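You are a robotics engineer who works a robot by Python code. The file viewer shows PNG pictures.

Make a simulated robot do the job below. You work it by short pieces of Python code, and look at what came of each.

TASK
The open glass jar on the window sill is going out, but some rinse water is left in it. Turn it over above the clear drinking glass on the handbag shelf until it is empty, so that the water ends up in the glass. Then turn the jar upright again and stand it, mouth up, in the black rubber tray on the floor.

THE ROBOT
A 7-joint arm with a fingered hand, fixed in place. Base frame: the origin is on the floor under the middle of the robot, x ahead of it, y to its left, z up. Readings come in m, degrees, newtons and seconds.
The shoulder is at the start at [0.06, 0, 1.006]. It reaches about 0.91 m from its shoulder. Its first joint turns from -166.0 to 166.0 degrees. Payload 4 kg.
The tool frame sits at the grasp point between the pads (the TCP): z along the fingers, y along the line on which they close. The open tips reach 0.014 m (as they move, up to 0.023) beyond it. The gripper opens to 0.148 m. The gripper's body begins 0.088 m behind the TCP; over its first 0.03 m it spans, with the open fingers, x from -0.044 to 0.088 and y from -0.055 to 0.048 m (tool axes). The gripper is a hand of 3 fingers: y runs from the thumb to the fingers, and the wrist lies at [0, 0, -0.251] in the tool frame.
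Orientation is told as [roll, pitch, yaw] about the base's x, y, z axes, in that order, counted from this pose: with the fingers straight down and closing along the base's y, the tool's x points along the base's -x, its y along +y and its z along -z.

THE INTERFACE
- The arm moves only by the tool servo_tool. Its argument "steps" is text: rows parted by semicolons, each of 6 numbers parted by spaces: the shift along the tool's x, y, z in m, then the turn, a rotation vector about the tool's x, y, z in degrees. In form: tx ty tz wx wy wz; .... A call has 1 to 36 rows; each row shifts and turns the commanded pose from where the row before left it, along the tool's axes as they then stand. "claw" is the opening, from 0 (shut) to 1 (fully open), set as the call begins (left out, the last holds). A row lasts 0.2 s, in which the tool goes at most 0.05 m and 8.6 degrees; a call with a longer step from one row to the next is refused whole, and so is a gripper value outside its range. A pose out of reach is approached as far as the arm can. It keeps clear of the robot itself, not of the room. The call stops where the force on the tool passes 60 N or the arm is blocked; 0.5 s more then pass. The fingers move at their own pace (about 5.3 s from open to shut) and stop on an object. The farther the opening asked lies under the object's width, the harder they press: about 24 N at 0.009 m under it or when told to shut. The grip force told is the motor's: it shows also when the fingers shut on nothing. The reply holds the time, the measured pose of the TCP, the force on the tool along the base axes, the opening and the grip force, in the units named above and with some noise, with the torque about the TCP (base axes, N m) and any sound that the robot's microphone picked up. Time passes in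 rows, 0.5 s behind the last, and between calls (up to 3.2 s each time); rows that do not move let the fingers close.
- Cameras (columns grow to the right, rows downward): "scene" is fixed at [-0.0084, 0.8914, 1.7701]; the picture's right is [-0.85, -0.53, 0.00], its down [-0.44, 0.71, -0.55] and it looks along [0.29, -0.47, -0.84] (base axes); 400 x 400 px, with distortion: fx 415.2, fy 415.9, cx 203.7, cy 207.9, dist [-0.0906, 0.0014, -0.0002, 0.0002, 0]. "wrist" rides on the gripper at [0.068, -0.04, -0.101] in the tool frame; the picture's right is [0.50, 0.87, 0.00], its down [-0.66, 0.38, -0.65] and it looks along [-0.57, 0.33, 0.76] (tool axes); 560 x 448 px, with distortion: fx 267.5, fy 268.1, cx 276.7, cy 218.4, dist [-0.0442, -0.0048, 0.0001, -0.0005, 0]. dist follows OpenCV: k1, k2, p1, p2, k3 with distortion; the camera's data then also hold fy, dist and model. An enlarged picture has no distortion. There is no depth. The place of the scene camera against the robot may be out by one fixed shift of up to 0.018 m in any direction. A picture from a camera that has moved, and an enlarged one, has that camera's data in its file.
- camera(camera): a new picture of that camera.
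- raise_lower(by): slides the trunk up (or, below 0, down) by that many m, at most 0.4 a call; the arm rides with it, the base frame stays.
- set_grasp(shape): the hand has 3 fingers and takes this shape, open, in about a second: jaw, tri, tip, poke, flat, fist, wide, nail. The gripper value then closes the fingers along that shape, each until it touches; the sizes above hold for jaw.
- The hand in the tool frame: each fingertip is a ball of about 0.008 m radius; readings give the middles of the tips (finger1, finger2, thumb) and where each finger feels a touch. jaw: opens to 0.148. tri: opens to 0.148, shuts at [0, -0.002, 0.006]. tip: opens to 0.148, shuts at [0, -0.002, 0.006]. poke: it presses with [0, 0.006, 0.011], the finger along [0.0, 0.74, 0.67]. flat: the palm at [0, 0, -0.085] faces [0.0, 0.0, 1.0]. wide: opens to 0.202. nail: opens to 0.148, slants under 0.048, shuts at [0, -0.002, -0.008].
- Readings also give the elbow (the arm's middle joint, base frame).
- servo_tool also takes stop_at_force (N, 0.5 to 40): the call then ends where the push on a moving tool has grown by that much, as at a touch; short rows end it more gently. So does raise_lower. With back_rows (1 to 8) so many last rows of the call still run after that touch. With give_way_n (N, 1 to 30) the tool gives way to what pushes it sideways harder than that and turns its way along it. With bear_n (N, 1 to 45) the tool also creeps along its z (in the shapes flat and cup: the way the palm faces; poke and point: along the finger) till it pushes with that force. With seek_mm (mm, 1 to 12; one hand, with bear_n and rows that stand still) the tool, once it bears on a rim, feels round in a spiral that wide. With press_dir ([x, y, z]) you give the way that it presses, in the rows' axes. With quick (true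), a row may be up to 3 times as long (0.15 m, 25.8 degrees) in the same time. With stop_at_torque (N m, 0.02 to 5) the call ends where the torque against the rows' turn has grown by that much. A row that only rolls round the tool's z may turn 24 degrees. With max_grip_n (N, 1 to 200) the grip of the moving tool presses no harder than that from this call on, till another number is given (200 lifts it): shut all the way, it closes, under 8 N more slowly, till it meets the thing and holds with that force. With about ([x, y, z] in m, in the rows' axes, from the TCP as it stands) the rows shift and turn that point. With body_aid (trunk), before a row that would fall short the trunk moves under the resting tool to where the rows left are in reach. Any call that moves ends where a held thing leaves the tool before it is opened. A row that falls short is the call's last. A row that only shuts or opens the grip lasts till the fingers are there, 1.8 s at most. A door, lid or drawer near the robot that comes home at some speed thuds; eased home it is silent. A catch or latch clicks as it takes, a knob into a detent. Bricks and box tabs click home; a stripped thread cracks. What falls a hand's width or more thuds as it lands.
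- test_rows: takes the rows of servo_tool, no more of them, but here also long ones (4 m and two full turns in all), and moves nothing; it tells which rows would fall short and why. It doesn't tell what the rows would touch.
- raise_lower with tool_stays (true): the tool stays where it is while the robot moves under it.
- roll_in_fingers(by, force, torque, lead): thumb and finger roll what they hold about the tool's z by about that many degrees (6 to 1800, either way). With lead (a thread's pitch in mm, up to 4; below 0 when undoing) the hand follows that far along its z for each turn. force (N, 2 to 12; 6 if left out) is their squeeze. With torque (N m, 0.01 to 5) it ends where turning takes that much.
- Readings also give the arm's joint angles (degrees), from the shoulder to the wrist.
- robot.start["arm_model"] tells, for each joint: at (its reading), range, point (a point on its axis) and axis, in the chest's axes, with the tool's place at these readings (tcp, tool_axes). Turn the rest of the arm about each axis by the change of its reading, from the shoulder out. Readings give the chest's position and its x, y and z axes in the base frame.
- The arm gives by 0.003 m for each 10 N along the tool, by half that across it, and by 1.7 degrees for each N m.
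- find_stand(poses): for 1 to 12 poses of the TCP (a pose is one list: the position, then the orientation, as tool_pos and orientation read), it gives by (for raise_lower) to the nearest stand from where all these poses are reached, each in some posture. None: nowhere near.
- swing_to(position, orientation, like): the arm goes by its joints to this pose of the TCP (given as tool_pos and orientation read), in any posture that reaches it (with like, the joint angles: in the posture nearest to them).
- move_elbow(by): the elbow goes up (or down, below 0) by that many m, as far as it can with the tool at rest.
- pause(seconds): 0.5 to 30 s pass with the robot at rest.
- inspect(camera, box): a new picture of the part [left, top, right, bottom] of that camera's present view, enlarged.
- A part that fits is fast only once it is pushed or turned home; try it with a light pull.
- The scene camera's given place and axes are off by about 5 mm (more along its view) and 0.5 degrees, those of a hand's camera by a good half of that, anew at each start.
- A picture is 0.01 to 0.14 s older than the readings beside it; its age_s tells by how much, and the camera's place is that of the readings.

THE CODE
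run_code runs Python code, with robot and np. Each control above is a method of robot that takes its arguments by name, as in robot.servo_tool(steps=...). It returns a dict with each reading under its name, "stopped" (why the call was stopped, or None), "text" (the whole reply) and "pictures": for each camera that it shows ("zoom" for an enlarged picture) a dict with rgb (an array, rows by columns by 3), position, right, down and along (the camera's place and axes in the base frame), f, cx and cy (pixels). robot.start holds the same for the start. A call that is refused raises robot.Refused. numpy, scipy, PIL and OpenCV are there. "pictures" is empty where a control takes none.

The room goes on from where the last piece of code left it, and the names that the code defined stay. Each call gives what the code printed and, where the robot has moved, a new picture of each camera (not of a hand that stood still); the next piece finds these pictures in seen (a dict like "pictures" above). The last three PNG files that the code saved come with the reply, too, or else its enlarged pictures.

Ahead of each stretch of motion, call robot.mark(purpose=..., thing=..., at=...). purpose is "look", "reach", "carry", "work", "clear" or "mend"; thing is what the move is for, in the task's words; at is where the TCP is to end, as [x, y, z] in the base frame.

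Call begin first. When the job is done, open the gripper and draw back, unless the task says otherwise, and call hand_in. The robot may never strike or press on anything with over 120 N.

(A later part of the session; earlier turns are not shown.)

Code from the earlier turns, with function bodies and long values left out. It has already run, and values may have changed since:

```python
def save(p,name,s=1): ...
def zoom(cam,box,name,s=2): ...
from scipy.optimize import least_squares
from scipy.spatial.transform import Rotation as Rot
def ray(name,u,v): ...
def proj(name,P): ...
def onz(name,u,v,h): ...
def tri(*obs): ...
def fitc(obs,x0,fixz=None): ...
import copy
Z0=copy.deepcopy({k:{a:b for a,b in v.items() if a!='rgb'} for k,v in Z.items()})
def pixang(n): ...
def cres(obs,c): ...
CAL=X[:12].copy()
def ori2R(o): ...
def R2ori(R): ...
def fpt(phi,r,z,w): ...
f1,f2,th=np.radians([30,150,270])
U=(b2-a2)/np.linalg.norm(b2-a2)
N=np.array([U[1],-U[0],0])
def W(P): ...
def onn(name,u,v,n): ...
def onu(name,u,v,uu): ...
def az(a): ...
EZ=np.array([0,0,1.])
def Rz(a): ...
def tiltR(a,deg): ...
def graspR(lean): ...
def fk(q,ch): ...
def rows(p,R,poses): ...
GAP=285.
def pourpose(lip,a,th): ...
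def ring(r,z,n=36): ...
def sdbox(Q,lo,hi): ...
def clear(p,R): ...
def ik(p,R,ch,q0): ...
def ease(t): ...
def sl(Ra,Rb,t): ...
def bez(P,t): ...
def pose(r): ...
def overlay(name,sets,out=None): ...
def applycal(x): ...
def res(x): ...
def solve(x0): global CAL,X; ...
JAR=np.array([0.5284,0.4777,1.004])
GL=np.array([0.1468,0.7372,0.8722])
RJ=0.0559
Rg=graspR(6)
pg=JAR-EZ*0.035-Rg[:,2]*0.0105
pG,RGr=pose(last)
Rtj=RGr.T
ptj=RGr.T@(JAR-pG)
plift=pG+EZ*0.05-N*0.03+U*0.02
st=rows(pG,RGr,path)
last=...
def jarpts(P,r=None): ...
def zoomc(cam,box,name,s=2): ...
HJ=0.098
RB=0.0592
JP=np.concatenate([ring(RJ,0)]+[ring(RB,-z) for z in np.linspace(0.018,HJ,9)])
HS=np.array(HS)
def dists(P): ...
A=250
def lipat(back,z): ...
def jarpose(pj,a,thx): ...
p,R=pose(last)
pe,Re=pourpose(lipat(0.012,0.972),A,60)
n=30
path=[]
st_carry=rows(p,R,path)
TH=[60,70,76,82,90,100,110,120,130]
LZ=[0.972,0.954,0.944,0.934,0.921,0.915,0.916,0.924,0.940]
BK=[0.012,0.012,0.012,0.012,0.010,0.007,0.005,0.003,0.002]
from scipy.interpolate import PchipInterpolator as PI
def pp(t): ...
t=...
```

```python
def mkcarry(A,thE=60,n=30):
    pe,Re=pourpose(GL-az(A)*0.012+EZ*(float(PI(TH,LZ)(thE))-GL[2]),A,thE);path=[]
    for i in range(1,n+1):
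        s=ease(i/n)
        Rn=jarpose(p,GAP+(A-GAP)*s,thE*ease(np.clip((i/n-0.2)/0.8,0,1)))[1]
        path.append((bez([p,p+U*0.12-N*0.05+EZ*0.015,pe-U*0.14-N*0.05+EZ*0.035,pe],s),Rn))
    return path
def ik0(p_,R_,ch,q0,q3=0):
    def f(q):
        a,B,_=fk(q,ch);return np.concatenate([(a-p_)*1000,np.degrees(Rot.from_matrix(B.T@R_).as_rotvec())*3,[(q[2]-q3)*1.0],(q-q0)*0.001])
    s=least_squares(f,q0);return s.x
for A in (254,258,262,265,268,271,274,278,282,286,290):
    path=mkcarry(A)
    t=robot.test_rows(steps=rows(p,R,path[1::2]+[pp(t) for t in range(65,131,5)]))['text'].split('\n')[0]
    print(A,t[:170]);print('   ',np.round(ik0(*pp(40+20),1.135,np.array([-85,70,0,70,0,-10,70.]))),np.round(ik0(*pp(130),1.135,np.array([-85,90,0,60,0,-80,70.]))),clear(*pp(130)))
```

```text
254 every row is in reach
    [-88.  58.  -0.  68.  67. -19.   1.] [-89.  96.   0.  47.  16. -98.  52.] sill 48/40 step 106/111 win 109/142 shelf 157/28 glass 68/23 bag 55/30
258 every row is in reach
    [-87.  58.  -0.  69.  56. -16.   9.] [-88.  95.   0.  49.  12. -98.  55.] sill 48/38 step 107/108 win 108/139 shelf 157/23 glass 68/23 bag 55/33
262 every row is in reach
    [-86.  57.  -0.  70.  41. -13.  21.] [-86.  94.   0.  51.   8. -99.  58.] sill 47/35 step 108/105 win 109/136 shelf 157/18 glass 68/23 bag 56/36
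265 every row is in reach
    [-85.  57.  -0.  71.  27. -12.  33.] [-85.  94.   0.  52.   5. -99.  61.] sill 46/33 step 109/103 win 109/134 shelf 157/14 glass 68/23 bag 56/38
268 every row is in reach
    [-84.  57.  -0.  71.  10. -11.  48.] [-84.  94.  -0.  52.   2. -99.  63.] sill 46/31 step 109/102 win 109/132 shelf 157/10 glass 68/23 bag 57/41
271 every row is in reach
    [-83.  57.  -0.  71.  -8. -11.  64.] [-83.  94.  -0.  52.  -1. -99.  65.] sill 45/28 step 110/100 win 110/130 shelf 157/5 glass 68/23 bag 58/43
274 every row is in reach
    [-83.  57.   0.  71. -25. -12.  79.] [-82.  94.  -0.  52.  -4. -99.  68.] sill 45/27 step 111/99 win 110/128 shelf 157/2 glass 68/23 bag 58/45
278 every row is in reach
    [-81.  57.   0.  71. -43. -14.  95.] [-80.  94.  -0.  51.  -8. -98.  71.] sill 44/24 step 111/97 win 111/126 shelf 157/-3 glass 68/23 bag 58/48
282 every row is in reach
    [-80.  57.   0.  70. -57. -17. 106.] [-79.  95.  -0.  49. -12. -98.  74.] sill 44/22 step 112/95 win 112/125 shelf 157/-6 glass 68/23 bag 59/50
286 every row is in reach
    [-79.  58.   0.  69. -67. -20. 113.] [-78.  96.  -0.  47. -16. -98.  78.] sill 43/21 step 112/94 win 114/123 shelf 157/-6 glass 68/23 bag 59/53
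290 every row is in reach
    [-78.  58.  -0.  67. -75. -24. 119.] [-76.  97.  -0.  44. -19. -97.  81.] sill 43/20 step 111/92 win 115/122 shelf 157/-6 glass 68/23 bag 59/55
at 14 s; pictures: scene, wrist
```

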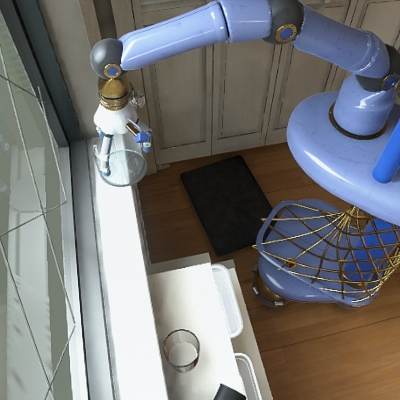

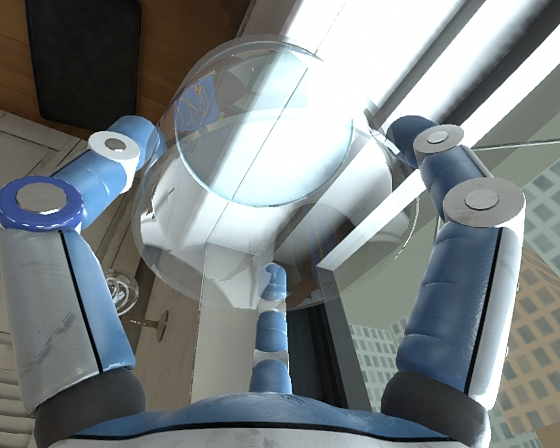

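```python
A=258
q0=np.array(last['joint angles']);q0=ik0(p,R,1.135,q0,q0[2])
pe,Re=pp(64);qe=ik0(pe,Re,1.135,np.array([-85,70,0,70,0,-10,70.]));print(q0,qe)
def jtilt(R_): 
    a=(R_@Rtj)[:,2];return np.degrees(np.arccos(np.clip(a[2],-1,1))),np.degrees(np.arctan2(a[1],a[0]))%360
def wristpath(qa,qb,ctrl,n,wf,ch=1.135):
    out=[];q=qa.copy();qs=[]
    for i in range(1,n+1):
        s=ease(i/n);w=wf(i/n);P_=bez(ctrl,s);qq=qa+(qb-qa)*w
        def f(x):
            qq[[0,1,3]]=x;return (fk(qq,ch)[0]-P_)*1000
        x=least_squares(f,q[[0,1,3]]).x;qq[[0,1,3]]=x;q=qq.copy();qs.append(q)
        Rm=Rot.from_matrix(fk(q,ch)[1]).as_matrix()
        out.append((P_,Rm))
    return out,qs
path,qs=wristpath(q0,qe,[p,p+U*0.12-N*0.05+EZ*0.015,pe-U*0.14-N*0.05+EZ*0.04,pe],32,lambda t:ease(np.clip((t-0.1)/0.9,0,1)))
path[-1]=(pe,Re)
for (P_,R_),q in list(zip(path,qs))[1::2]: print(np.round(q),np.round(jtilt(R_)),clear(P_,R_))
st_carry=rows(p,R,path);print(robot.test_rows(steps=st_carry)['text'])
print(robot.test_rows(steps=rows(p,R,path+[pp(t) for t in (80,95,112,130)]))['text'])
```

```text
[-49.7264  52.3962  -5.2     49.8921   4.003   71.7663   0.92  ] [-87.1914  57.9628  -0.0001  72.5169  40.2027 -21.5214  25.5929]
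[-50.  52.  -5.  50.   4.  72.   1.] [ 0. 28.] sill 50/109 step 46/108 win 73/87 shelf 210/262 glass 343/365 bag 446/450
[-51.  51.  -5.  52.   4.  72.   1.] [ 0. 19.] sill 51/110 step 50/111 win 77/91 shelf 204/257 glass 332/353 bag 434/438
[-53.  49.  -5.  55.   5.  69.   2.] [  1. 300.] sill 52/111 step 56/115 win 83/97 shelf 197/253 glass 312/336 bag 414/420
[-55.  46.  -5.  61.   7.  65.   3.] [  4. 284.] sill 52/112 step 62/120 win 89/105 shelf 191/250 glass 285/315 bag 385/395
[-57.  43.  -4.  67.   9.  59.   4.] [  8. 279.] sill 51/113 step 69/125 win 93/113 shelf 186/240 glass 252/290 bag 349/366
[-60.  40.  -4.  74.  12.  51.   6.] [ 13. 275.] sill 50/112 step 74/129 win 95/120 shelf 178/226 glass 215/263 bag 307/333
[-63.  37.  -4.  79.  15.  42.   9.] [ 19. 273.] sill 48/110 step 78/131 win 96/126 shelf 168/218 glass 177/238 bag 261/297
[-67.  37.  -3.  83.  19.  33.  11.] [ 26. 271.] sill 44/106 step 79/131 win 94/128 shelf 163/213 glass 142/199 bag 214/262
[-70.  37.  -2.  86.  23.  23.  14.] [ 32. 270.] sill 39/101 step 78/128 win 90/128 shelf 158/207 glass 111/158 bag 169/223
[-74.  39.  -2.  87.  27.  14.  16.] [ 39. 268.] sill 33/94 step 74/123 win 83/126 shelf 153/201 glass 83/125 bag 126/174
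[-78.  42.  -1.  86.  30.   4.  19.] [ 45. 266.] sill 26/86 step 67/115 win 75/122 shelf 149/194 glass 64/106 bag 88/128
[-81.  46.  -1.  84.  33.  -4.  21.] [ 50. 263.] sill 20/77 step 59/106 win 67/117 shelf 144/188 glass 56/99 bag 56/90
[-84.  50.  -1.  80.  36. -11.  23.] [ 56. 261.] sill 17/68 step 49/97 win 59/111 shelf 141/182 glass 55/93 bag 32/62
[-86.  54.  -0.  77.  38. -17.  24.] [ 60. 260.] sill 14/61 step 41/88 win 52/107 shelf 138/178 glass 61/90 bag 16/44
[-87.  57.  -0.  74.  40. -20.  25.] [ 63. 258.] sill 12/56 step 36/82 win 47/103 shelf 136/175 glass 66/91 bag 12/38
[-87.  58.  -0.  73.  40. -22.  26.] [ 64. 258.] sill 12/54 step 33/80 win 45/102 shelf 136/174 glass 68/92 bag 11/37
every row is in reach
fingertips at the last pose, as now bent (base frame): [[0.167, 0.824, 1.065], [0.209, 0.771, 0.978], [0.105, 0.802, 0.974]]
every row is in reach
fingertips at the last pose, as now bent (base frame): [[0.137, 0.683, 1.054], [0.201, 0.732, 0.979], [0.096, 0.763, 0.986]]
at 14 s; pictures: scene, wrist
```

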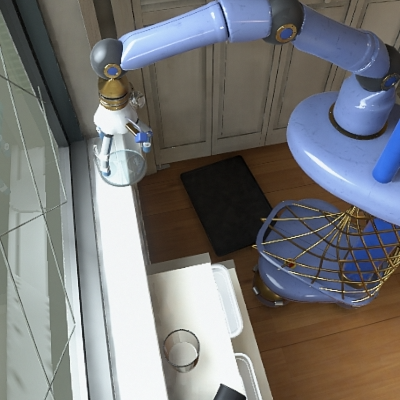

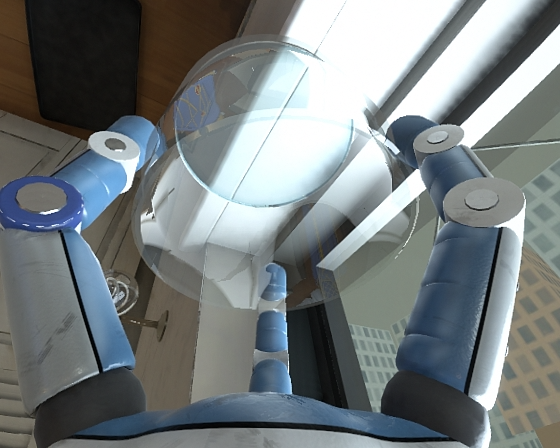

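```python
robot.mark(purpose='carry',thing='open glass jar to above the clear drinking glass',at=[round(float(v),3) for v in pe])
last=robot.servo_tool(steps=st_carry);print(last['text']);print(pe,R2ori(Re))
zoomc('wrist',[90,20,470,324],'w_p0')
overlay('w_p0',[(jarpts(ring(RJ,0)),'red'),(ring(0.0402,0)+GL,'yellow')],'w_p0')
zoomc('scene',[110,270,240,400],'s_p0')
overlay('s_p0',[(jarpts(ring(RJ,0)),'red'),(ring(0.0402,0)+GL,'yellow')],'s_p0')
```

```text
time_s: 21.7
tool_pos: [0.1591, 0.7923, 1.0071]
orientation: [51.3, 51.5, -49.7]
contact_force: [0.2, 0.0, -4.2]
torque: [-0.13, -0.01, -0.03]
grip_width: 0.1128
grip_force: 19.8
shape: jaw
fingertips: [[0.0573, 0.0323, 0.007], [-0.0527, 0.0305, 0.0064], [-0.0013, -0.0643, 0.0059]]
touch: [[0.0524, 0.031, 0.0059], [-0.049, 0.0285, 0.0066], [0.0008, -0.06, 0.0058]]
joint angles: [-91.7, 57.4, -7.8, 73.4, 36.2, -19.2, 35.6]
elbow: [0.0522, 0.3057, 1.2833]
joints allow a turn about the tool's z of: [250.0, -100.0]
trunk travel left (down, up): [-0.571, 0.019]
chest position: [-0.0001, 0.0003, 1.1348]
chest axes: [[1.0, 0.0, 0.0], [0.0, 1.0, -0.0005], [0.0, 0.0005, 1.0]]
[0.1584 0.7934 1.0029] [ 51.4489  51.1852 -49.5457]
w_p0 1.39 times; it has an f, cx and cy of its own 370.8 274.2 293.1 (445, 560, 3)
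s_p0 2.97 times; it has an f, cx and cy of its own 1233.6 287.8 -184.9 (400, 400, 3)
at 22 s; pictures: scene, wrist, w_p0.png, s_p0.png
```

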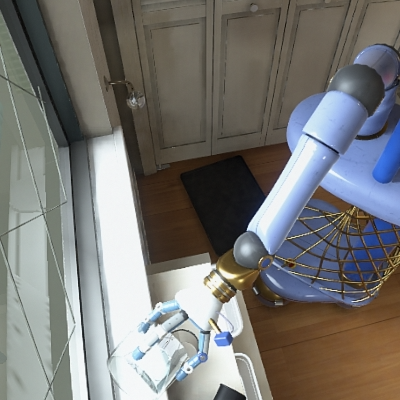

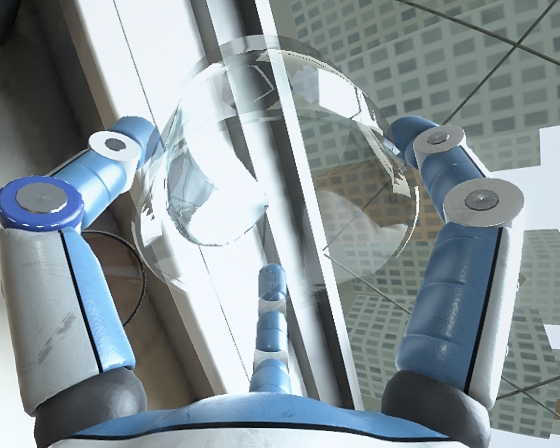

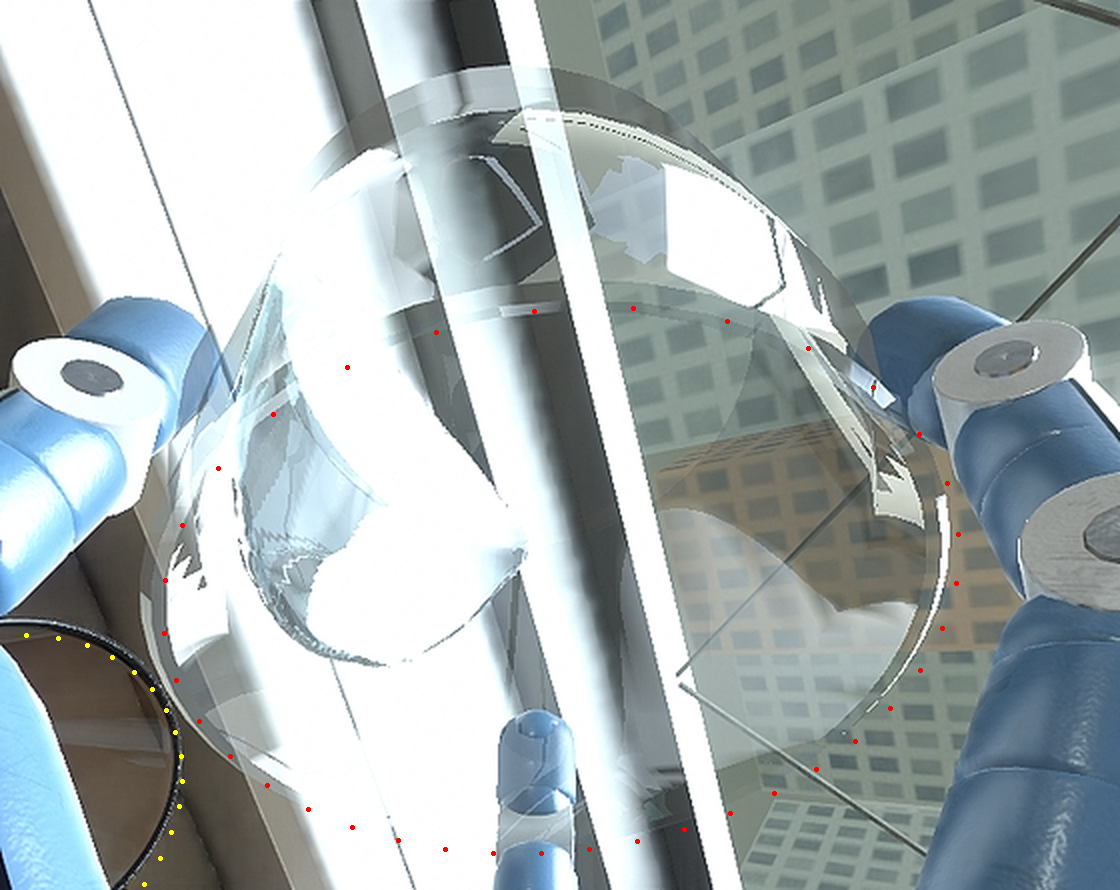

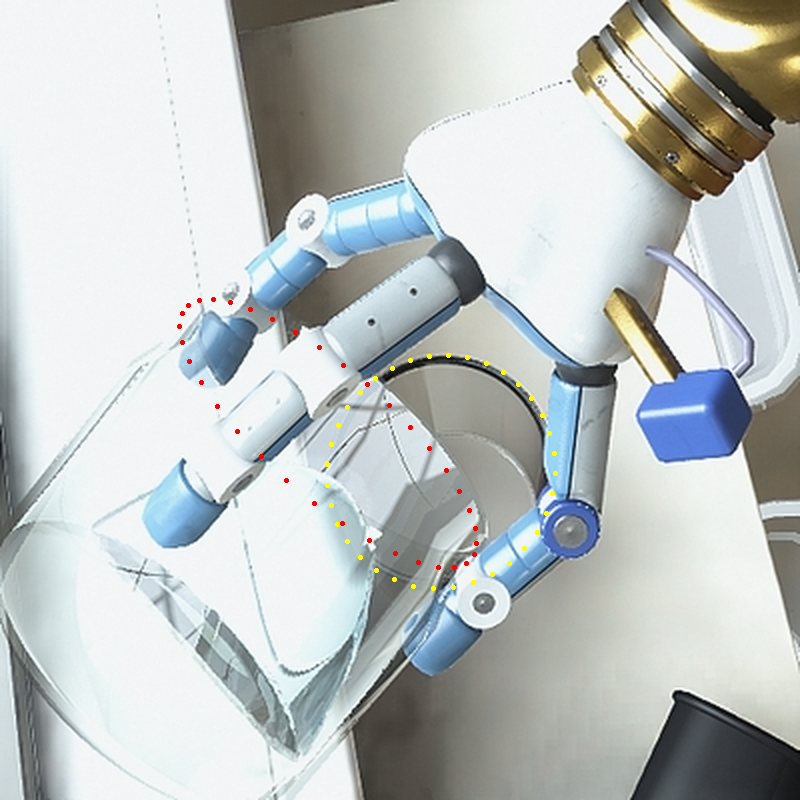

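```python
BK=[0.012,0.014,0.015,0.014,0.012,0.008,0.005,0.003,0.002]
def pourrows(ths,t0,nb=6):
    p,R=pose(last);p0,R0_=pp(t0);dp=p-p0;dR=Rot.from_matrix(R@R0_.T).as_rotvec();path=[]
    for i,t in enumerate(ths):
        k=1-ease(min(1,(i+1)/nb));P_,R_=pp(t);path.append((P_+dp*k,Rot.from_rotvec(dR*k).as_matrix()@R_))
    return rows(p,R,path)
def lipnow():
    J=jarpts(ring(RJ,0,360));l=J[J[:,2].argmin()];return l-GL
print(lipnow())
ths=64+np.cumsum([0.6,1.2,1.5,1.5,1.3,1.1,0.9,0.8]+[0.65]*13)
st=pourrows(ths,64);t=robot.test_rows(steps=pourrows(list(ths)+[85,90,95,100,105,110,115,120,125,130],64));print(t['text'],ths[-1])
if t['text'].startswith('every row'):
    robot.mark(purpose='work',thing='pour the rinse water from the jar into the clear drinking glass',at=[round(float(v),3) for v in pp(130)[0]])
    last=robot.servo_tool(steps=st);print(last['text']);tcur=ths[-1]
    print(lipnow(),jtilt(pose(last)[1]),clear(*pose(last)))
    zoomc('wrist',[40,150,320,374],'w_p1')
    zoomc('scene',[130,300,225,395],'s_p1')
```

```text
[0.003  0.0108 0.0965]
every row is in reach
fingertips at the last pose, as now bent (base frame): [[0.137, 0.684, 1.05], [0.201, 0.733, 0.976], [0.097, 0.764, 0.982]] 81.35
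time_s: 26.8
tool_pos: [0.155, 0.7834, 0.9858]
orientation: [78.7, 58.9, -26.9]
contact_force: [0.5, -0.4, -3.1]
torque: [-0.17, 0.05, -0.02]
grip_width: 0.1128
grip_force: 20.2
shape: jaw
fingertips: [[0.0573, 0.0323, 0.007], [-0.0527, 0.0305, 0.0064], [-0.0013, -0.0643, 0.0059]]
touch: [[0.0517, 0.0308, 0.0066], [-0.0497, 0.029, 0.0058], [0.0011, -0.0595, 0.0062]]
joint angles: [-88.1, 64.6, -0.8, 78.1, 19.8, -48.2, 48.3]
elbow: [0.0692, 0.3166, 1.2489]
joints allow a turn about the tool's z of: [210.0, -80.0]
trunk travel left (down, up): [-0.571, 0.019]
chest position: [-0.0016, 0.0009, 1.1343]
chest axes: [[1.0, 0.0, 0.0], [0.0, 1.0, -0.0006], [0.0, 0.0006, 1.0]]
[0.002  0.0148 0.0636] (np.float64(81.25081470128731), np.float64(258.0835628409941)) sill 11/34 step 31/73 win 55/109 shelf 135/157 glass 56/72 bag 9/20
w_p1 1.88 times; it has an f, cx and cy of its own 502.6 475.7 134.1 (445, 560, 3)
s_p1 4.05 times; it has an f, cx and cy of its own 1683.1 308.8 -374.7 (400, 400, 3)
at 27 s; pictures: scene, wrist, w_p1.png, s_p1.png
```

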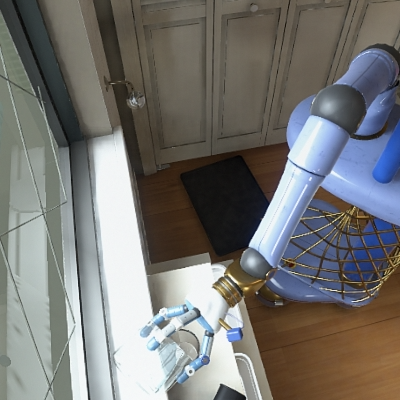

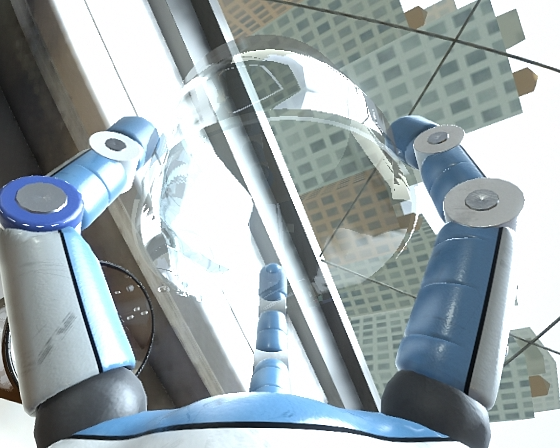

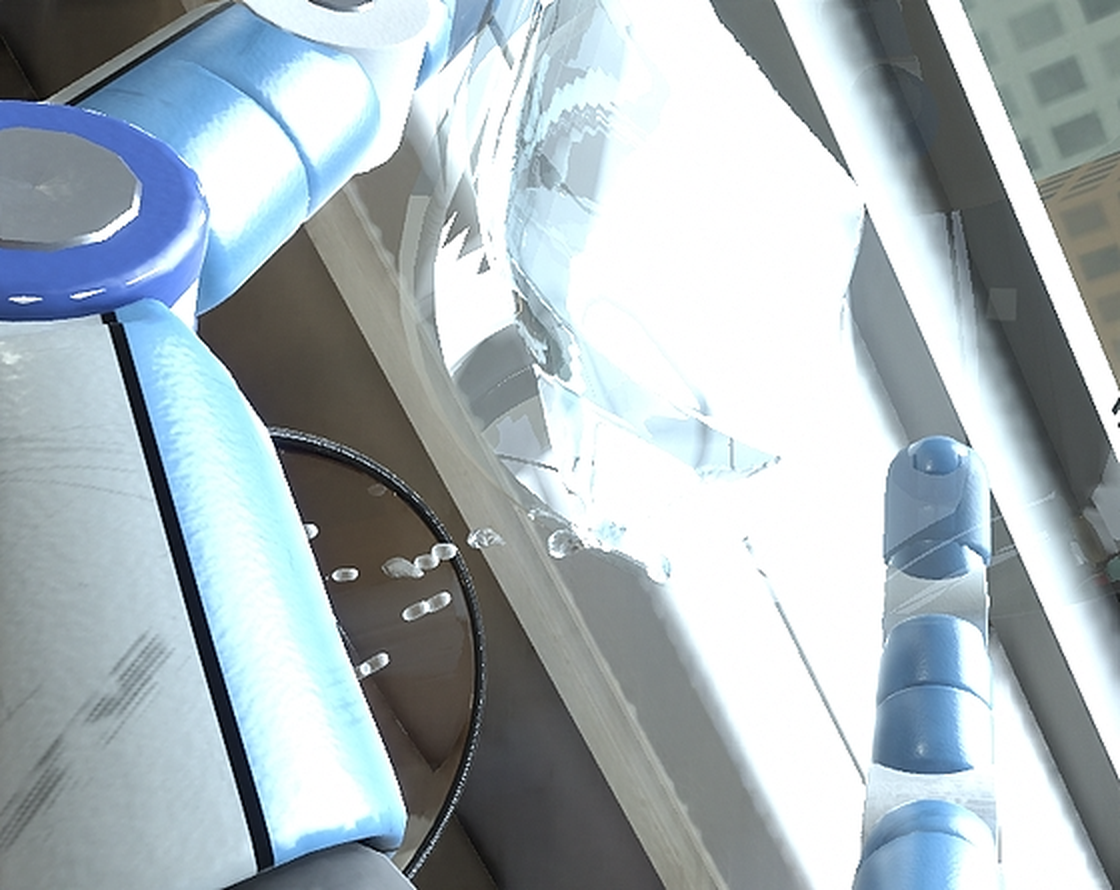

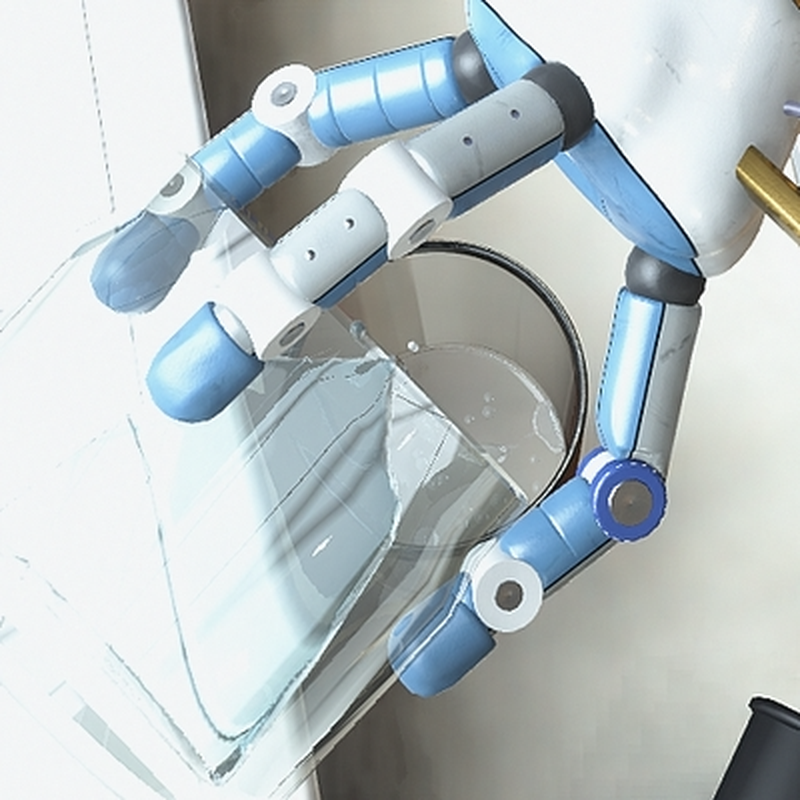

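```python
BK=[0.012,0.014,0.015,0.013,0.009,0.006,0.004,0.003,0.002]
ths=tcur+np.cumsum([0.4]+[0.55]*21+[0.6,0.7,0.8,0.9]+[1.0]*8+[0.8,0.5])
last=robot.servo_tool(steps=pourrows(ths,tcur));print(last['text']);tcur=ths[-1]
print(tcur,lipnow(),jtilt(pose(last)[1]),clear(*pose(last)))
zoomc('wrist',[20,150,390,446],'w_p2')
zoomc('scene',[130,300,225,395],'s_p2')
```

```text
time_s: 38.2
tool_pos: [0.1511, 0.7493, 0.9746]
orientation: [125.2, 57.3, 13.1]
contact_force: [-0.5, -0.4, -2.0]
torque: [-0.08, -0.02, -0.01]
grip_width: 0.1128
grip_force: 20.0
shape: jaw
fingertips: [[0.0572, 0.0344, 0.0063], [-0.0527, 0.0305, 0.0064], [-0.0013, -0.0643, 0.0059]]
touch: [[0.0514, 0.0316, 0.0062], [-0.0488, 0.0288, 0.0058], [0.001, -0.0592, 0.0069]]
joint angles: [-88.6, 79.0, -1.2, 72.9, 15.7, -80.8, 55.7]
elbow: [0.0676, 0.3383, 1.1611]
joints allow a turn about the tool's z of: [170.0, -120.0]
trunk travel left (down, up): [-0.571, 0.019]
chest position: [-0.0016, 0.0008, 1.1343]
chest axes: [[1.0, 0.0, 0.0], [0.0, 1.0, -0.0005], [0.0, 0.0005, 1.0]]
105.6 [0.0033 0.0034 0.0437] (np.float64(105.36872173181172), np.float64(257.96288849941874)) sill 16/18 step 53/85 win 82/125 shelf 133/89 glass 44/30 bag 23/16
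w_p2 1.36 times; it has an f, cx and cy of its own 363.9 395.0 98.0 (445, 560, 3)
s_p2 4.05 times; it has an f, cx and cy of its own 1683.1 308.8 -374.7 (400, 400, 3)
at 39 s; pictures: scene, wrist, w_p2.png, s_p2.png
```

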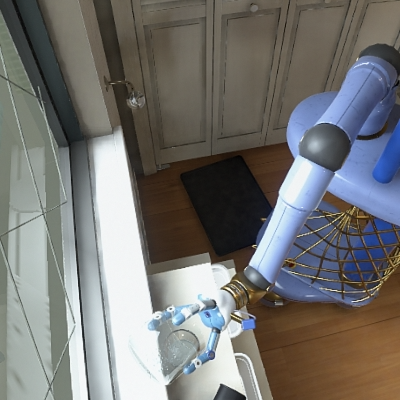

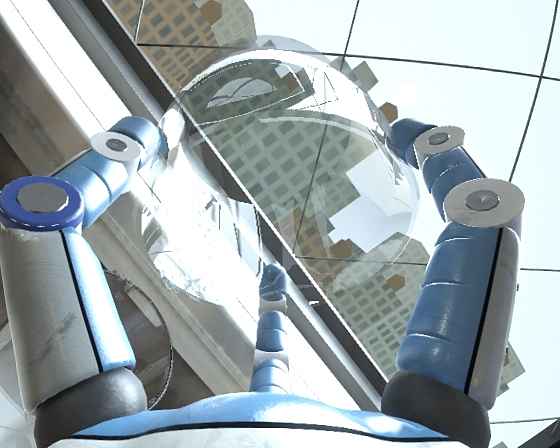

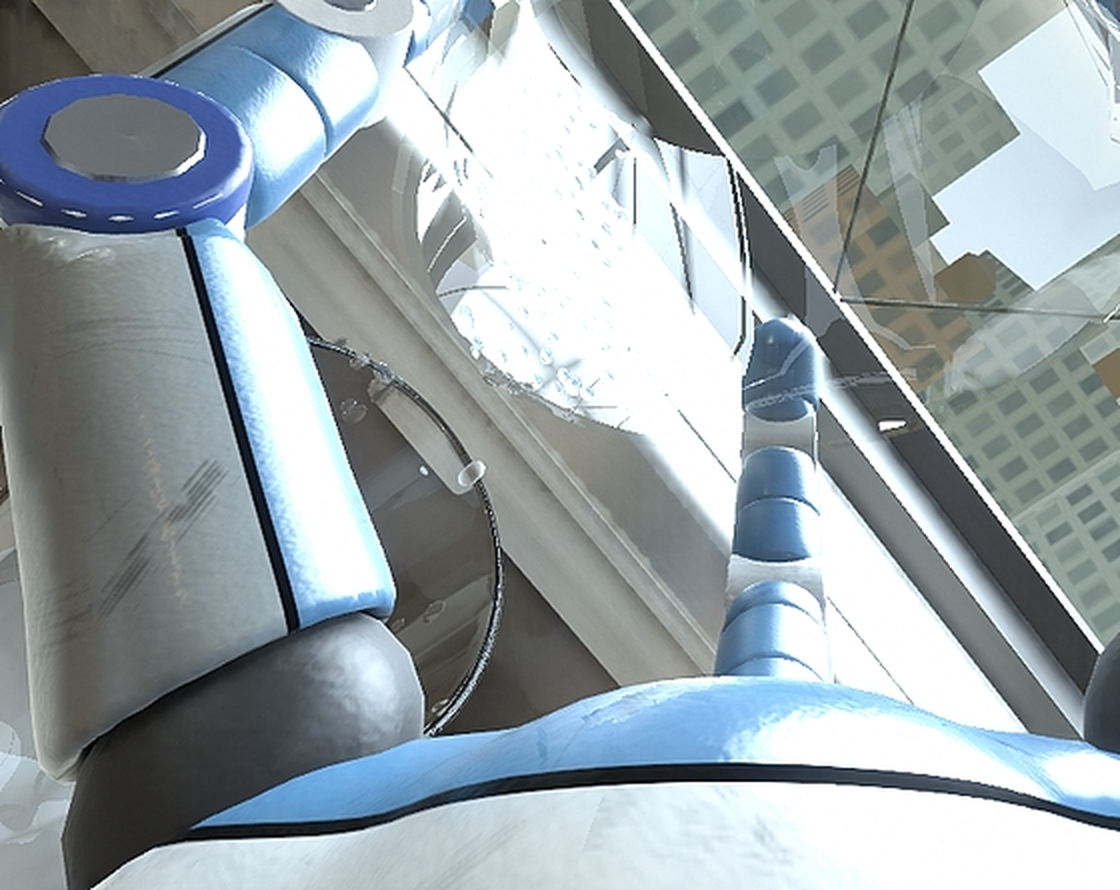

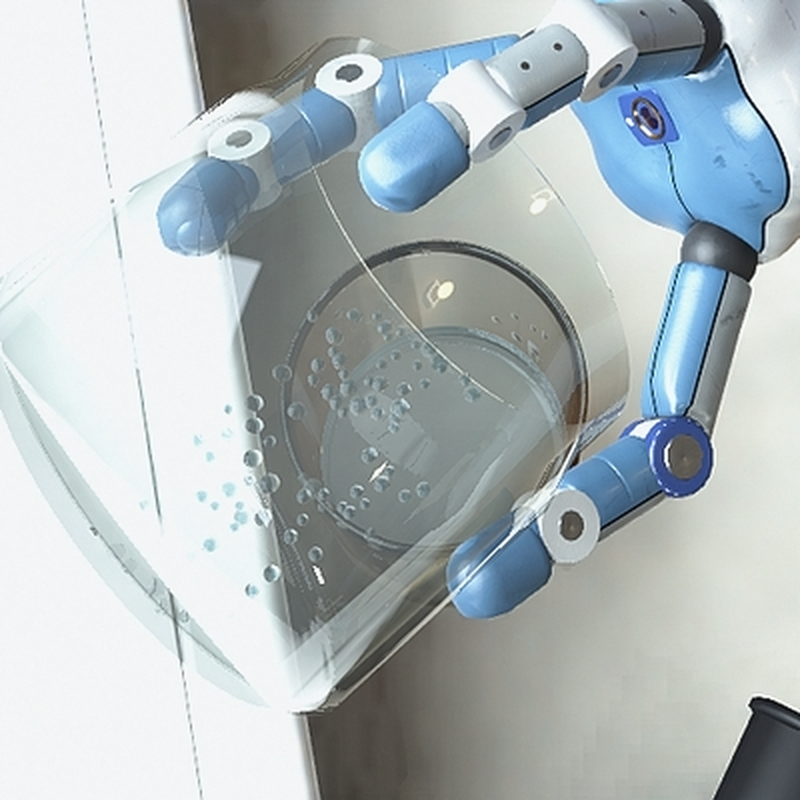

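```python
n=16
ths=[tcur+(130-tcur)*ease(i/n) for i in range(1,n+1)]+[130]*12
st=pourrows(ths,tcur);t=robot.test_rows(steps=st);print(t['text'])
if t['text'].startswith('every row'):
    last=robot.servo_tool(steps=st);print(last['text']);tcur=ths[-1]
print(tcur,lipnow(),jtilt(pose(last)[1]),clear(*pose(last)))
zoomc('wrist',[20,100,390,396],'w_p3')
zoomc('scene',[130,295,225,390],'s_p3')
zoomc('scene',[140,230,310,400],'s_p3b')
```

```text
every row is in reach
fingertips at the last pose, as now bent (base frame): [[0.136, 0.683, 1.05], [0.2, 0.733, 0.975], [0.096, 0.764, 0.98]]
time_s: 44.9
tool_pos: [0.1435, 0.7239, 0.9958]
orientation: [155.1, 41.3, 36.0]
contact_force: [0.2, 0.6, -3.9]
mean force: [0.13, -0.13, -3.29]
torque: [-0.08, 0.0, -0.01]
grip_width: 0.1123
grip_force: 20.3
shape: jaw
fingertips: [[0.0566, 0.0338, 0.0059], [-0.0522, 0.0313, 0.0056], [-0.0013, -0.0643, 0.0059]]
touch: [[0.0512, 0.0326, 0.0063], [-0.0493, 0.0286, 0.0062], [0.0014, -0.059, 0.0067]]
joint angles: [-88.7, 95.2, -2.6, 49.4, 14.8, -98.1, 56.2]
elbow: [0.0677, 0.3331, 1.07]
joints allow a turn about the tool's z of: [130.0, -240.0]
trunk travel left (down, up): [-0.571, 0.019]
chest position: [-0.0016, 0.0008, 1.1343]
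chest axes: [[1.0, 0.0, 0.0], [0.0, 1.0, -0.0005], [0.0, 0.0005, 1.0]]
130 [-0.      0.0031  0.0666] (np.float64(130.22450701445106), np.float64(258.26774834922)) sill 47/37 step 106/107 win 108/138 shelf 156/20 glass 67/21 bag 54/31
w_p3 1.40 times; it has an f, cx and cy of its own 373.4 393.3 175.9 (445, 560, 3)
s_p3 4.06 times; it has an f, cx and cy of its own 1687.7 309.1 -355.2 (400, 400, 3)
s_p3b 2.29 times; it has an f, cx and cy of its own 949.0 149.7 -50.6 (400, 400, 3)
at 45 s; pictures: scene, wrist, w_p3.png, s_p3.png, s_p3b.png
```

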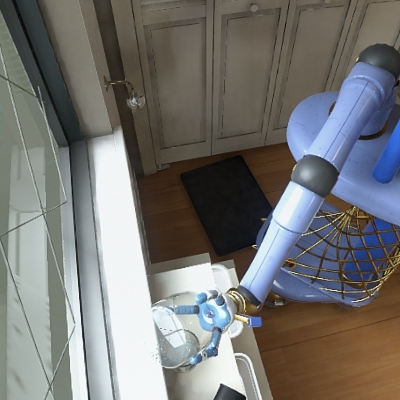

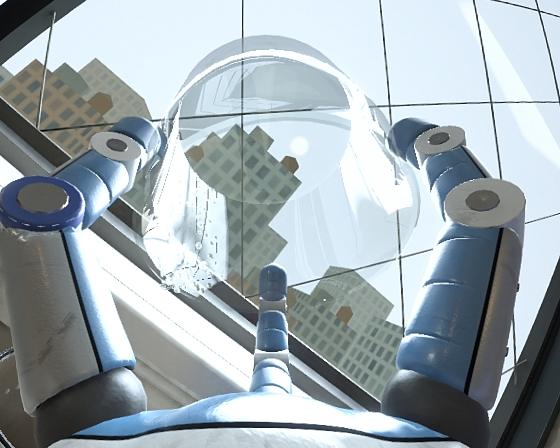

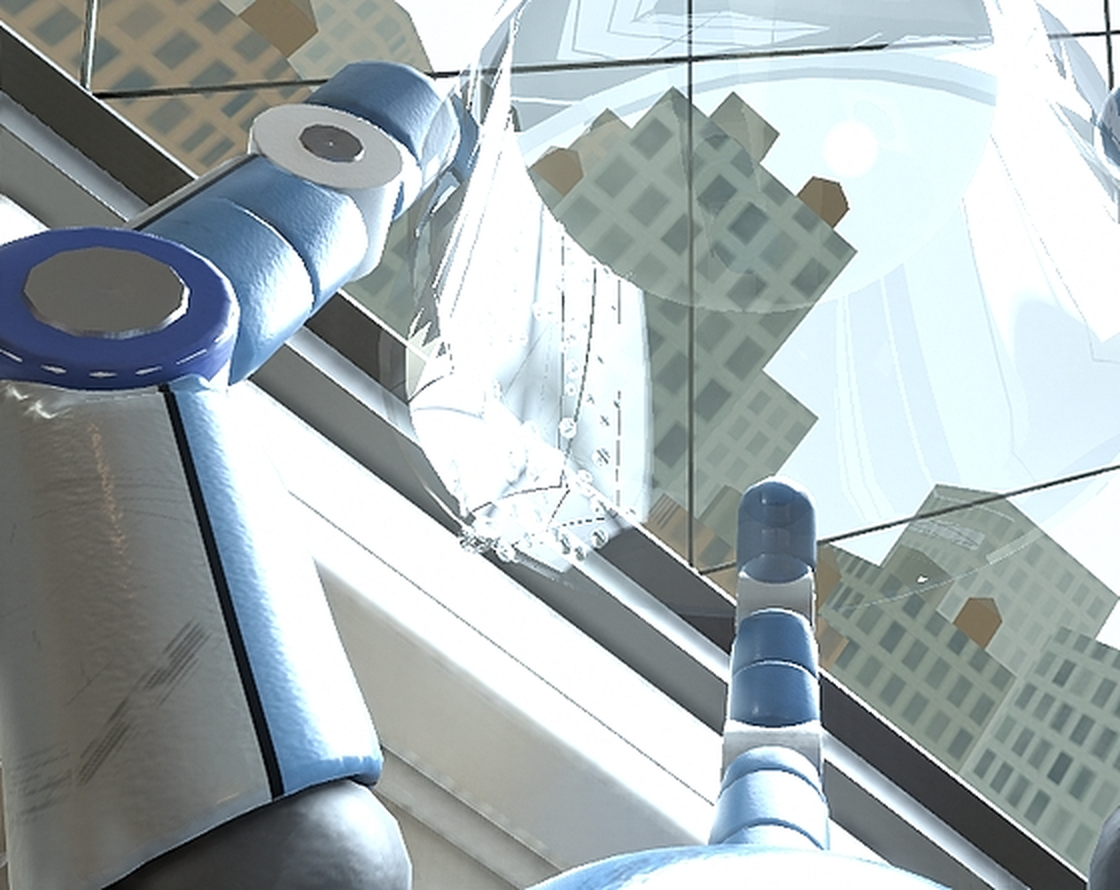

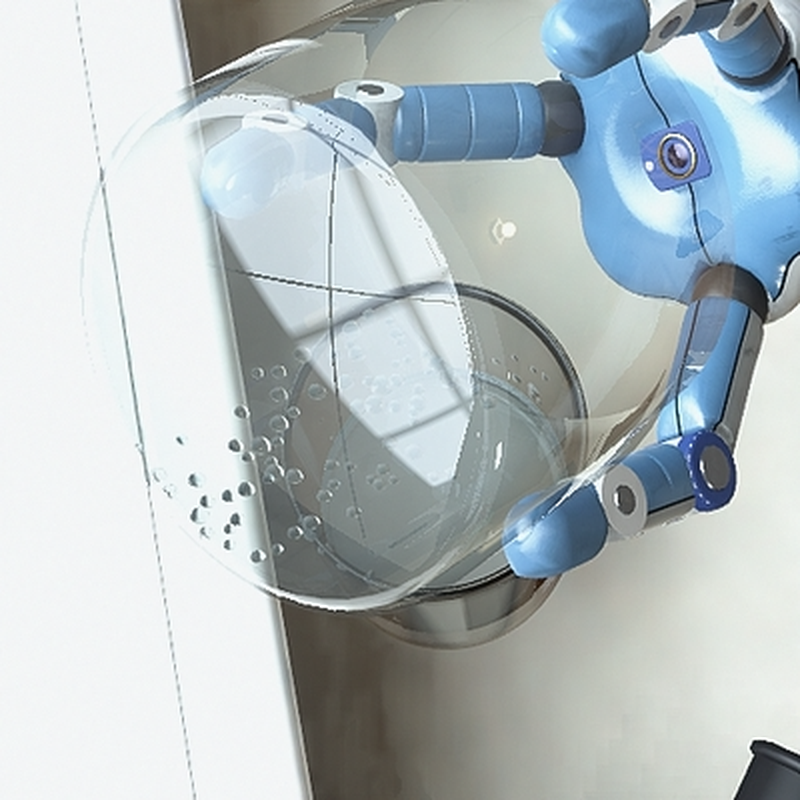

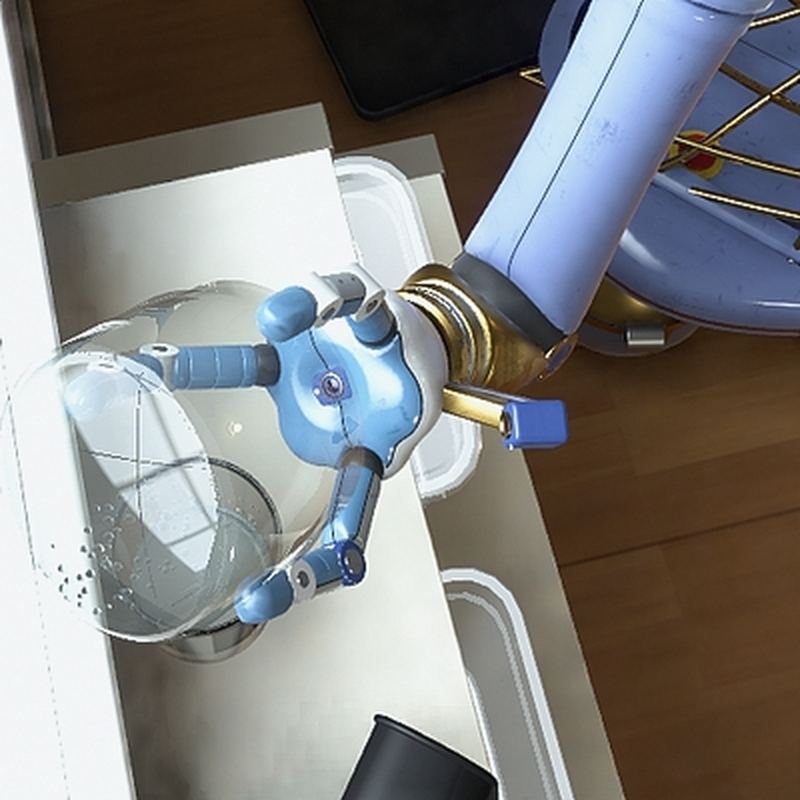

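```python
p,R=pose(last);qa=np.array(last['joint angles']);qa=ik0(p,R,1.135,qa,qa[2])
pm=np.array([0.31,0.49,1.01]);Rm=Rz(17)@RGr
qb=ik0(pm,Rm,1.135,np.array([-60,45,0,70,0,65,0.]))
path,qs=wristpath(qa,qb,[p,p+np.array([0.015,0.10,0.02]),np.array([0.19,0.62,1.05]),pm],28,ease)
path[-1]=(pm,Rm)
for (P_,R_),q in list(zip(path,qs))[1::2]: print(np.round(q),np.round(jtilt(R_)),clear(P_,R_))
st=rows(p,R,path);t=robot.test_rows(steps=st);print(t['text'])
a=np.array([[float(v) for v in r_.split()] for r_ in st.split(';')]);print(np.linalg.norm(a[:,:3],axis=1).max(),np.linalg.norm(a[:,3:],axis=1).max())
def minclear(path):
    m=1
    for P_,R_ in path:
        J=(R_@(Rtj@JP.T+ptj[:,None])).T+P_;H=(R_@HS[:,:3].T).T+P_
        m=min([m]+[v.min() for v in dists(J).values()]+[(v-HS[:,3]).min() for v in dists(H).values()])
    return m
print(minclear(path))
if t['text'].startswith('every row') and minclear(path)>0.015 and np.linalg.norm(a[:,3:],axis=1).max()<8.6:
    robot.mark(purpose='work',thing='turn the emptied jar upright again',at=[round(float(v),3) for v in pm])
    last=robot.servo_tool(steps=st);print(last['text'])
    zoomc('scene',[132,300,232,400],'s_gl2')
    zoomc('wrist',[90,20,470,324],'w_g2')
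```

```text
[-88. 101.  -3.  37.  15. -95.  55.] [133. 258.] sill 44/32 step 107/104 win 105/134 shelf 158/7 glass 69/16 bag 53/28
[-88. 108.  -2.  23.  14. -89.  53.] [135. 258.] sill 42/28 step 103/98 win 98/125 shelf 161/-3 glass 72/5 bag 51/25
[-87. 114.  -2.   8.  13. -80.  50.] [133. 259.] sill 43/29 step 98/94 win 88/116 shelf 164/-3 glass 75/5 bag 51/25
[-86. 122.  -2.  -9.  12. -68.  45.] [130. 260.] sill 46/36 step 96/94 win 82/112 shelf 169/8 glass 80/9 bag 56/30
[-84. 130.  -2. -27.  10. -53.  40.] [126. 261.] sill 52/48 step 98/101 win 81/113 shelf 174/28 glass 84/28 bag 67/43
[-82. 137.  -2. -44.   9. -38.  35.] [120. 262.] sill 60/65 step 102/115 win 86/122 shelf 179/58 glass 89/56 bag 86/65
[-80. 145.  -1. -61.   7. -22.  29.] [113. 262.] sill 69/72 step 104/133 win 97/136 shelf 183/94 glass 96/74 bag 106/95
[-77. 151.  -1. -76.   6.  -6.  23.] [105. 260.] sill 76/76 step 109/153 win 111/154 shelf 186/135 glass 110/90 bag 128/135
[-74. 155.  -1. -88.   4.  10.  17.] [ 97. 258.] sill 73/82 step 115/167 win 126/172 shelf 187/164 glass 121/113 bag 160/184
[-71. 158.  -1. -98.   3.  24.  12.] [ 90. 254.] sill 64/88 step 122/179 win 139/187 shelf 185/163 glass 134/149 bag 198/231
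[ -68.  159.   -0. -105.    1.   36.    8.] [ 83. 250.] sill 57/94 step 128/189 win 148/197 shelf 172/160 glass 157/190 bag 234/267
[ -65.  159.   -0. -109.    1.   46.    4.] [ 78. 247.] sill 53/99 step 132/195 win 153/203 shelf 161/156 glass 179/225 bag 265/295
[ -64.  158.   -0. -110.   -0.   52.    2.] [ 74. 244.] sill 52/101 step 134/199 win 155/205 shelf 153/154 glass 196/248 bag 286/313
[ -63.  158.    0. -111.   -0.   54.    1.] [  0. 115.] sill 50/102 step 146/166 win 187/187 shelf 153/210 glass 206/222 bag 306/303
every row is in reach
fingertips at the last pose, as now bent (base frame): [[0.275, 0.546, 1.008], [0.371, 0.493, 1.008], [0.28, 0.434, 0.998]]
0.02350077871050234 73.31355152357578
-0.004481712016865681
at 45 s; pictures: scene, wrist
```

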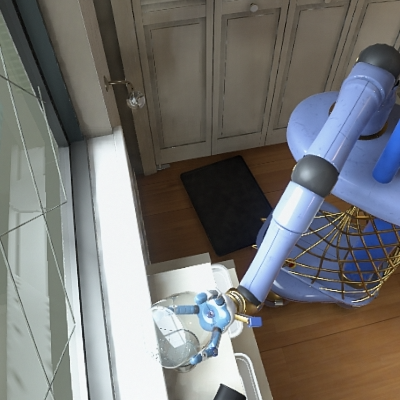

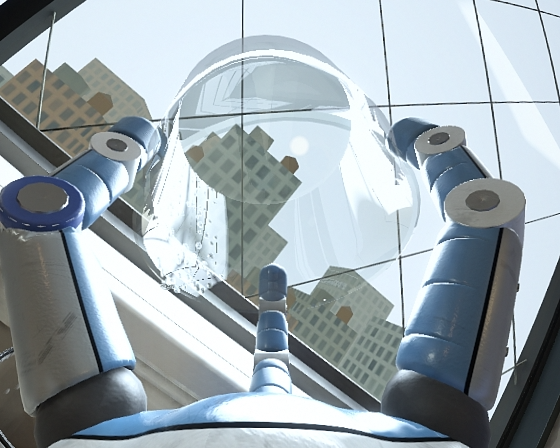

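```python
n=28;path=[];q=qa.copy();qs=[]
ctrl=[p,p+np.array([0.015,0.10,0.02]),np.array([0.19,0.62,1.05]),pm]
dR=Rot.from_matrix(R@pp(130)[1].T).as_rotvec()
for i in range(1,n+1):
    s=ease(i/n);P_=bez(ctrl,s)
    ash=np.degrees(np.arctan2(-P_[1],0.06-P_[0]))%360
    k=ease(min(1,s/0.5));a_=258*(1-k)+(ash+3)*k
    Rj=tiltR(a_,130*(1-s))@Rz((258-GAP)*(1-s)+17*s)
    R_=Rot.from_rotvec(dR*(1-k)).as_matrix()@Rj@Rtj.T
    path.append((P_,R_));q,_=ik(P_,R_,1.135,q);qs.append(q)
for (P_,R_),q in list(zip(path,qs))[1::2]: print(np.round(q),np.round(jtilt(R_)),clear(P_,R_))
st=rows(p,R,path);t=robot.test_rows(steps=st);print(t['text'])
def steps_max(st):
    a=np.array([[float(v) for v in r_.split()] for r_ in st.split(';')]);return np.linalg.norm(a[:,:3],axis=1).max(),np.linalg.norm(a[:,3:],axis=1).max()
print(steps_max(st),minclear(path))
```

```text
[-89.  94.  -3.  50.  15. -96.  55.] [128. 258.] sill 46/37 step 102/105 win 104/135 shelf 156/25 glass 67/23 bag 53/31
[-89.  90.  -3.  57.  15. -93.  54.] [123. 258.] sill 44/38 step 92/100 win 95/129 shelf 158/42 glass 68/29 bag 51/30
[-89.  82.  -3.  67.  15. -87.  53.] [115. 259.] sill 44/44 step 81/96 win 85/122 shelf 161/72 glass 72/41 bag 51/34
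[-89.  73.  -4.  78.  13. -79.  53.] [104. 261.] sill 48/55 step 72/96 win 79/119 shelf 167/115 glass 78/62 bag 52/42
[-88.  63.  -5.  89.   9. -67.  52.] [ 92. 262.] sill 51/69 step 69/102 win 78/121 shelf 174/166 glass 85/86 bag 49/53
[-88.  53.  -7.  97.   5. -52.  51.] [ 79. 263.] sill 43/79 step 74/114 win 84/129 shelf 167/181 glass 79/92 bag 55/73
[-87.  43.  -9. 102.   0. -34.  48.] [ 65. 263.] sill 36/93 step 86/131 win 96/142 shelf 159/182 glass 70/93 bag 78/109
[-85.  36.  -9. 104.  -6. -15.  45.] [ 51. 261.] sill 41/105 step 101/149 win 112/157 shelf 154/185 glass 74/111 bag 111/156
[-76.  31.  -1. 103. -12.   4.  40.] [ 38. 258.] sill 53/114 step 112/162 win 130/170 shelf 151/189 glass 98/151 bag 151/206
[-67.  29.   6.  99. -11.  21.  29.] [ 26. 255.] sill 60/117 step 121/170 win 148/179 shelf 151/193 glass 123/184 bag 195/229
[-62.  30.  10.  94. -10.  35.  20.] [ 15. 252.] sill 58/115 step 129/172 win 164/184 shelf 152/198 glass 150/193 bag 238/255
[-58.  33.  11.  90.  -9.  45.  13.] [  7. 249.] sill 52/109 step 137/170 win 177/187 shelf 153/202 glass 178/206 bag 273/279
[-56.  35.  11.  86.  -9.  52.   9.] [  2. 247.] sill 50/104 step 143/167 win 184/187 shelf 154/207 glass 198/218 bag 297/296
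[-55.  36.  12.  84.  -9.  55.   7.] [  0. 115.] sill 50/102 step 146/166 win 187/187 shelf 153/210 glass 206/222 bag 306/303
every row is in reach
fingertips at the last pose, as now bent (base frame): [[0.275, 0.547, 1.008], [0.371, 0.493, 1.008], [0.279, 0.434, 0.998]]
(np.float64(0.023503442301075816), np.float64(7.564098690524866)) 0.021545038942776602
at 45 s; pictures: scene, wrist
```

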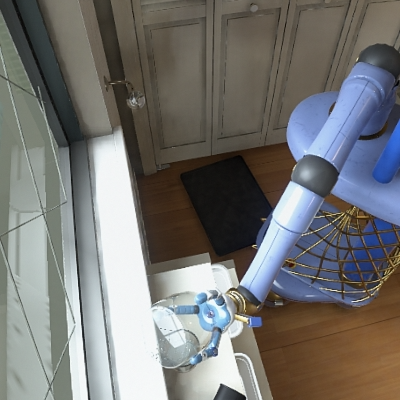

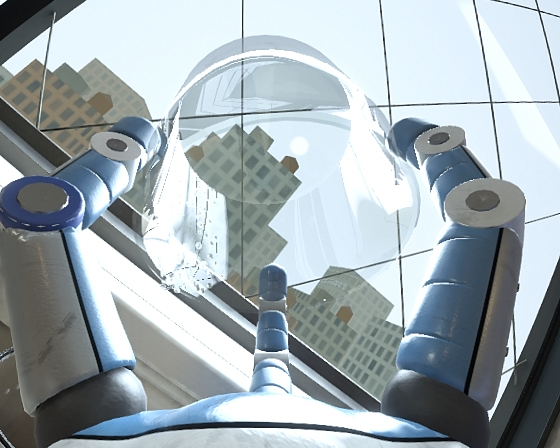

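```python
robot.mark(purpose='work',thing='turn the emptied jar upright again',at=[round(float(v),3) for v in pm])
last=robot.servo_tool(steps=st);print(last['text'])
zoomc('scene',[132,300,232,400],'s_gl2')
zoomc('wrist',[90,20,470,324],'w_g2')
```

```text
time_s: 50.9
tool_pos: [0.3103, 0.4903, 1.0098]
orientation: [6.0, 0.1, -28.3]
contact_force: [-0.4, 0.1, -3.7]
torque: [-0.02, 0.02, -0.01]
grip_width: 0.1124
grip_force: 19.4
shape: jaw
fingertips: [[0.0566, 0.0338, 0.0059], [-0.0522, 0.0313, 0.0056], [-0.0001, -0.0631, 0.0073]]
touch: [[0.0527, 0.032, 0.0053], [-0.0478, 0.0305, 0.0059], [0.0014, -0.0583, 0.0071]]
joint angles: [-51.6, 36.3, 16.8, 84.3, -12.3, 55.1, 9.7]
elbow: [0.1915, 0.1867, 1.3826]
joints allow a turn about the tool's z of: [210.0, -210.0]
trunk travel left (down, up): [-0.571, 0.019]
chest position: [0.0007, 0.0009, 1.1353]
chest axes: [[1.0, 0.0, -0.0002], [0.0, 1.0, -0.0005], [0.0002, 0.0005, 1.0]]
s_gl2 3.85 times; it has an f, cx and cy of its own 1597.3 285.5 -355.6 (400, 400, 3)
w_g2 1.39 times; it has an f, cx and cy of its own 370.8 274.2 293.1 (445, 560, 3)
at 51 s; pictures: scene, wrist, s_gl2.png, w_g2.png
```

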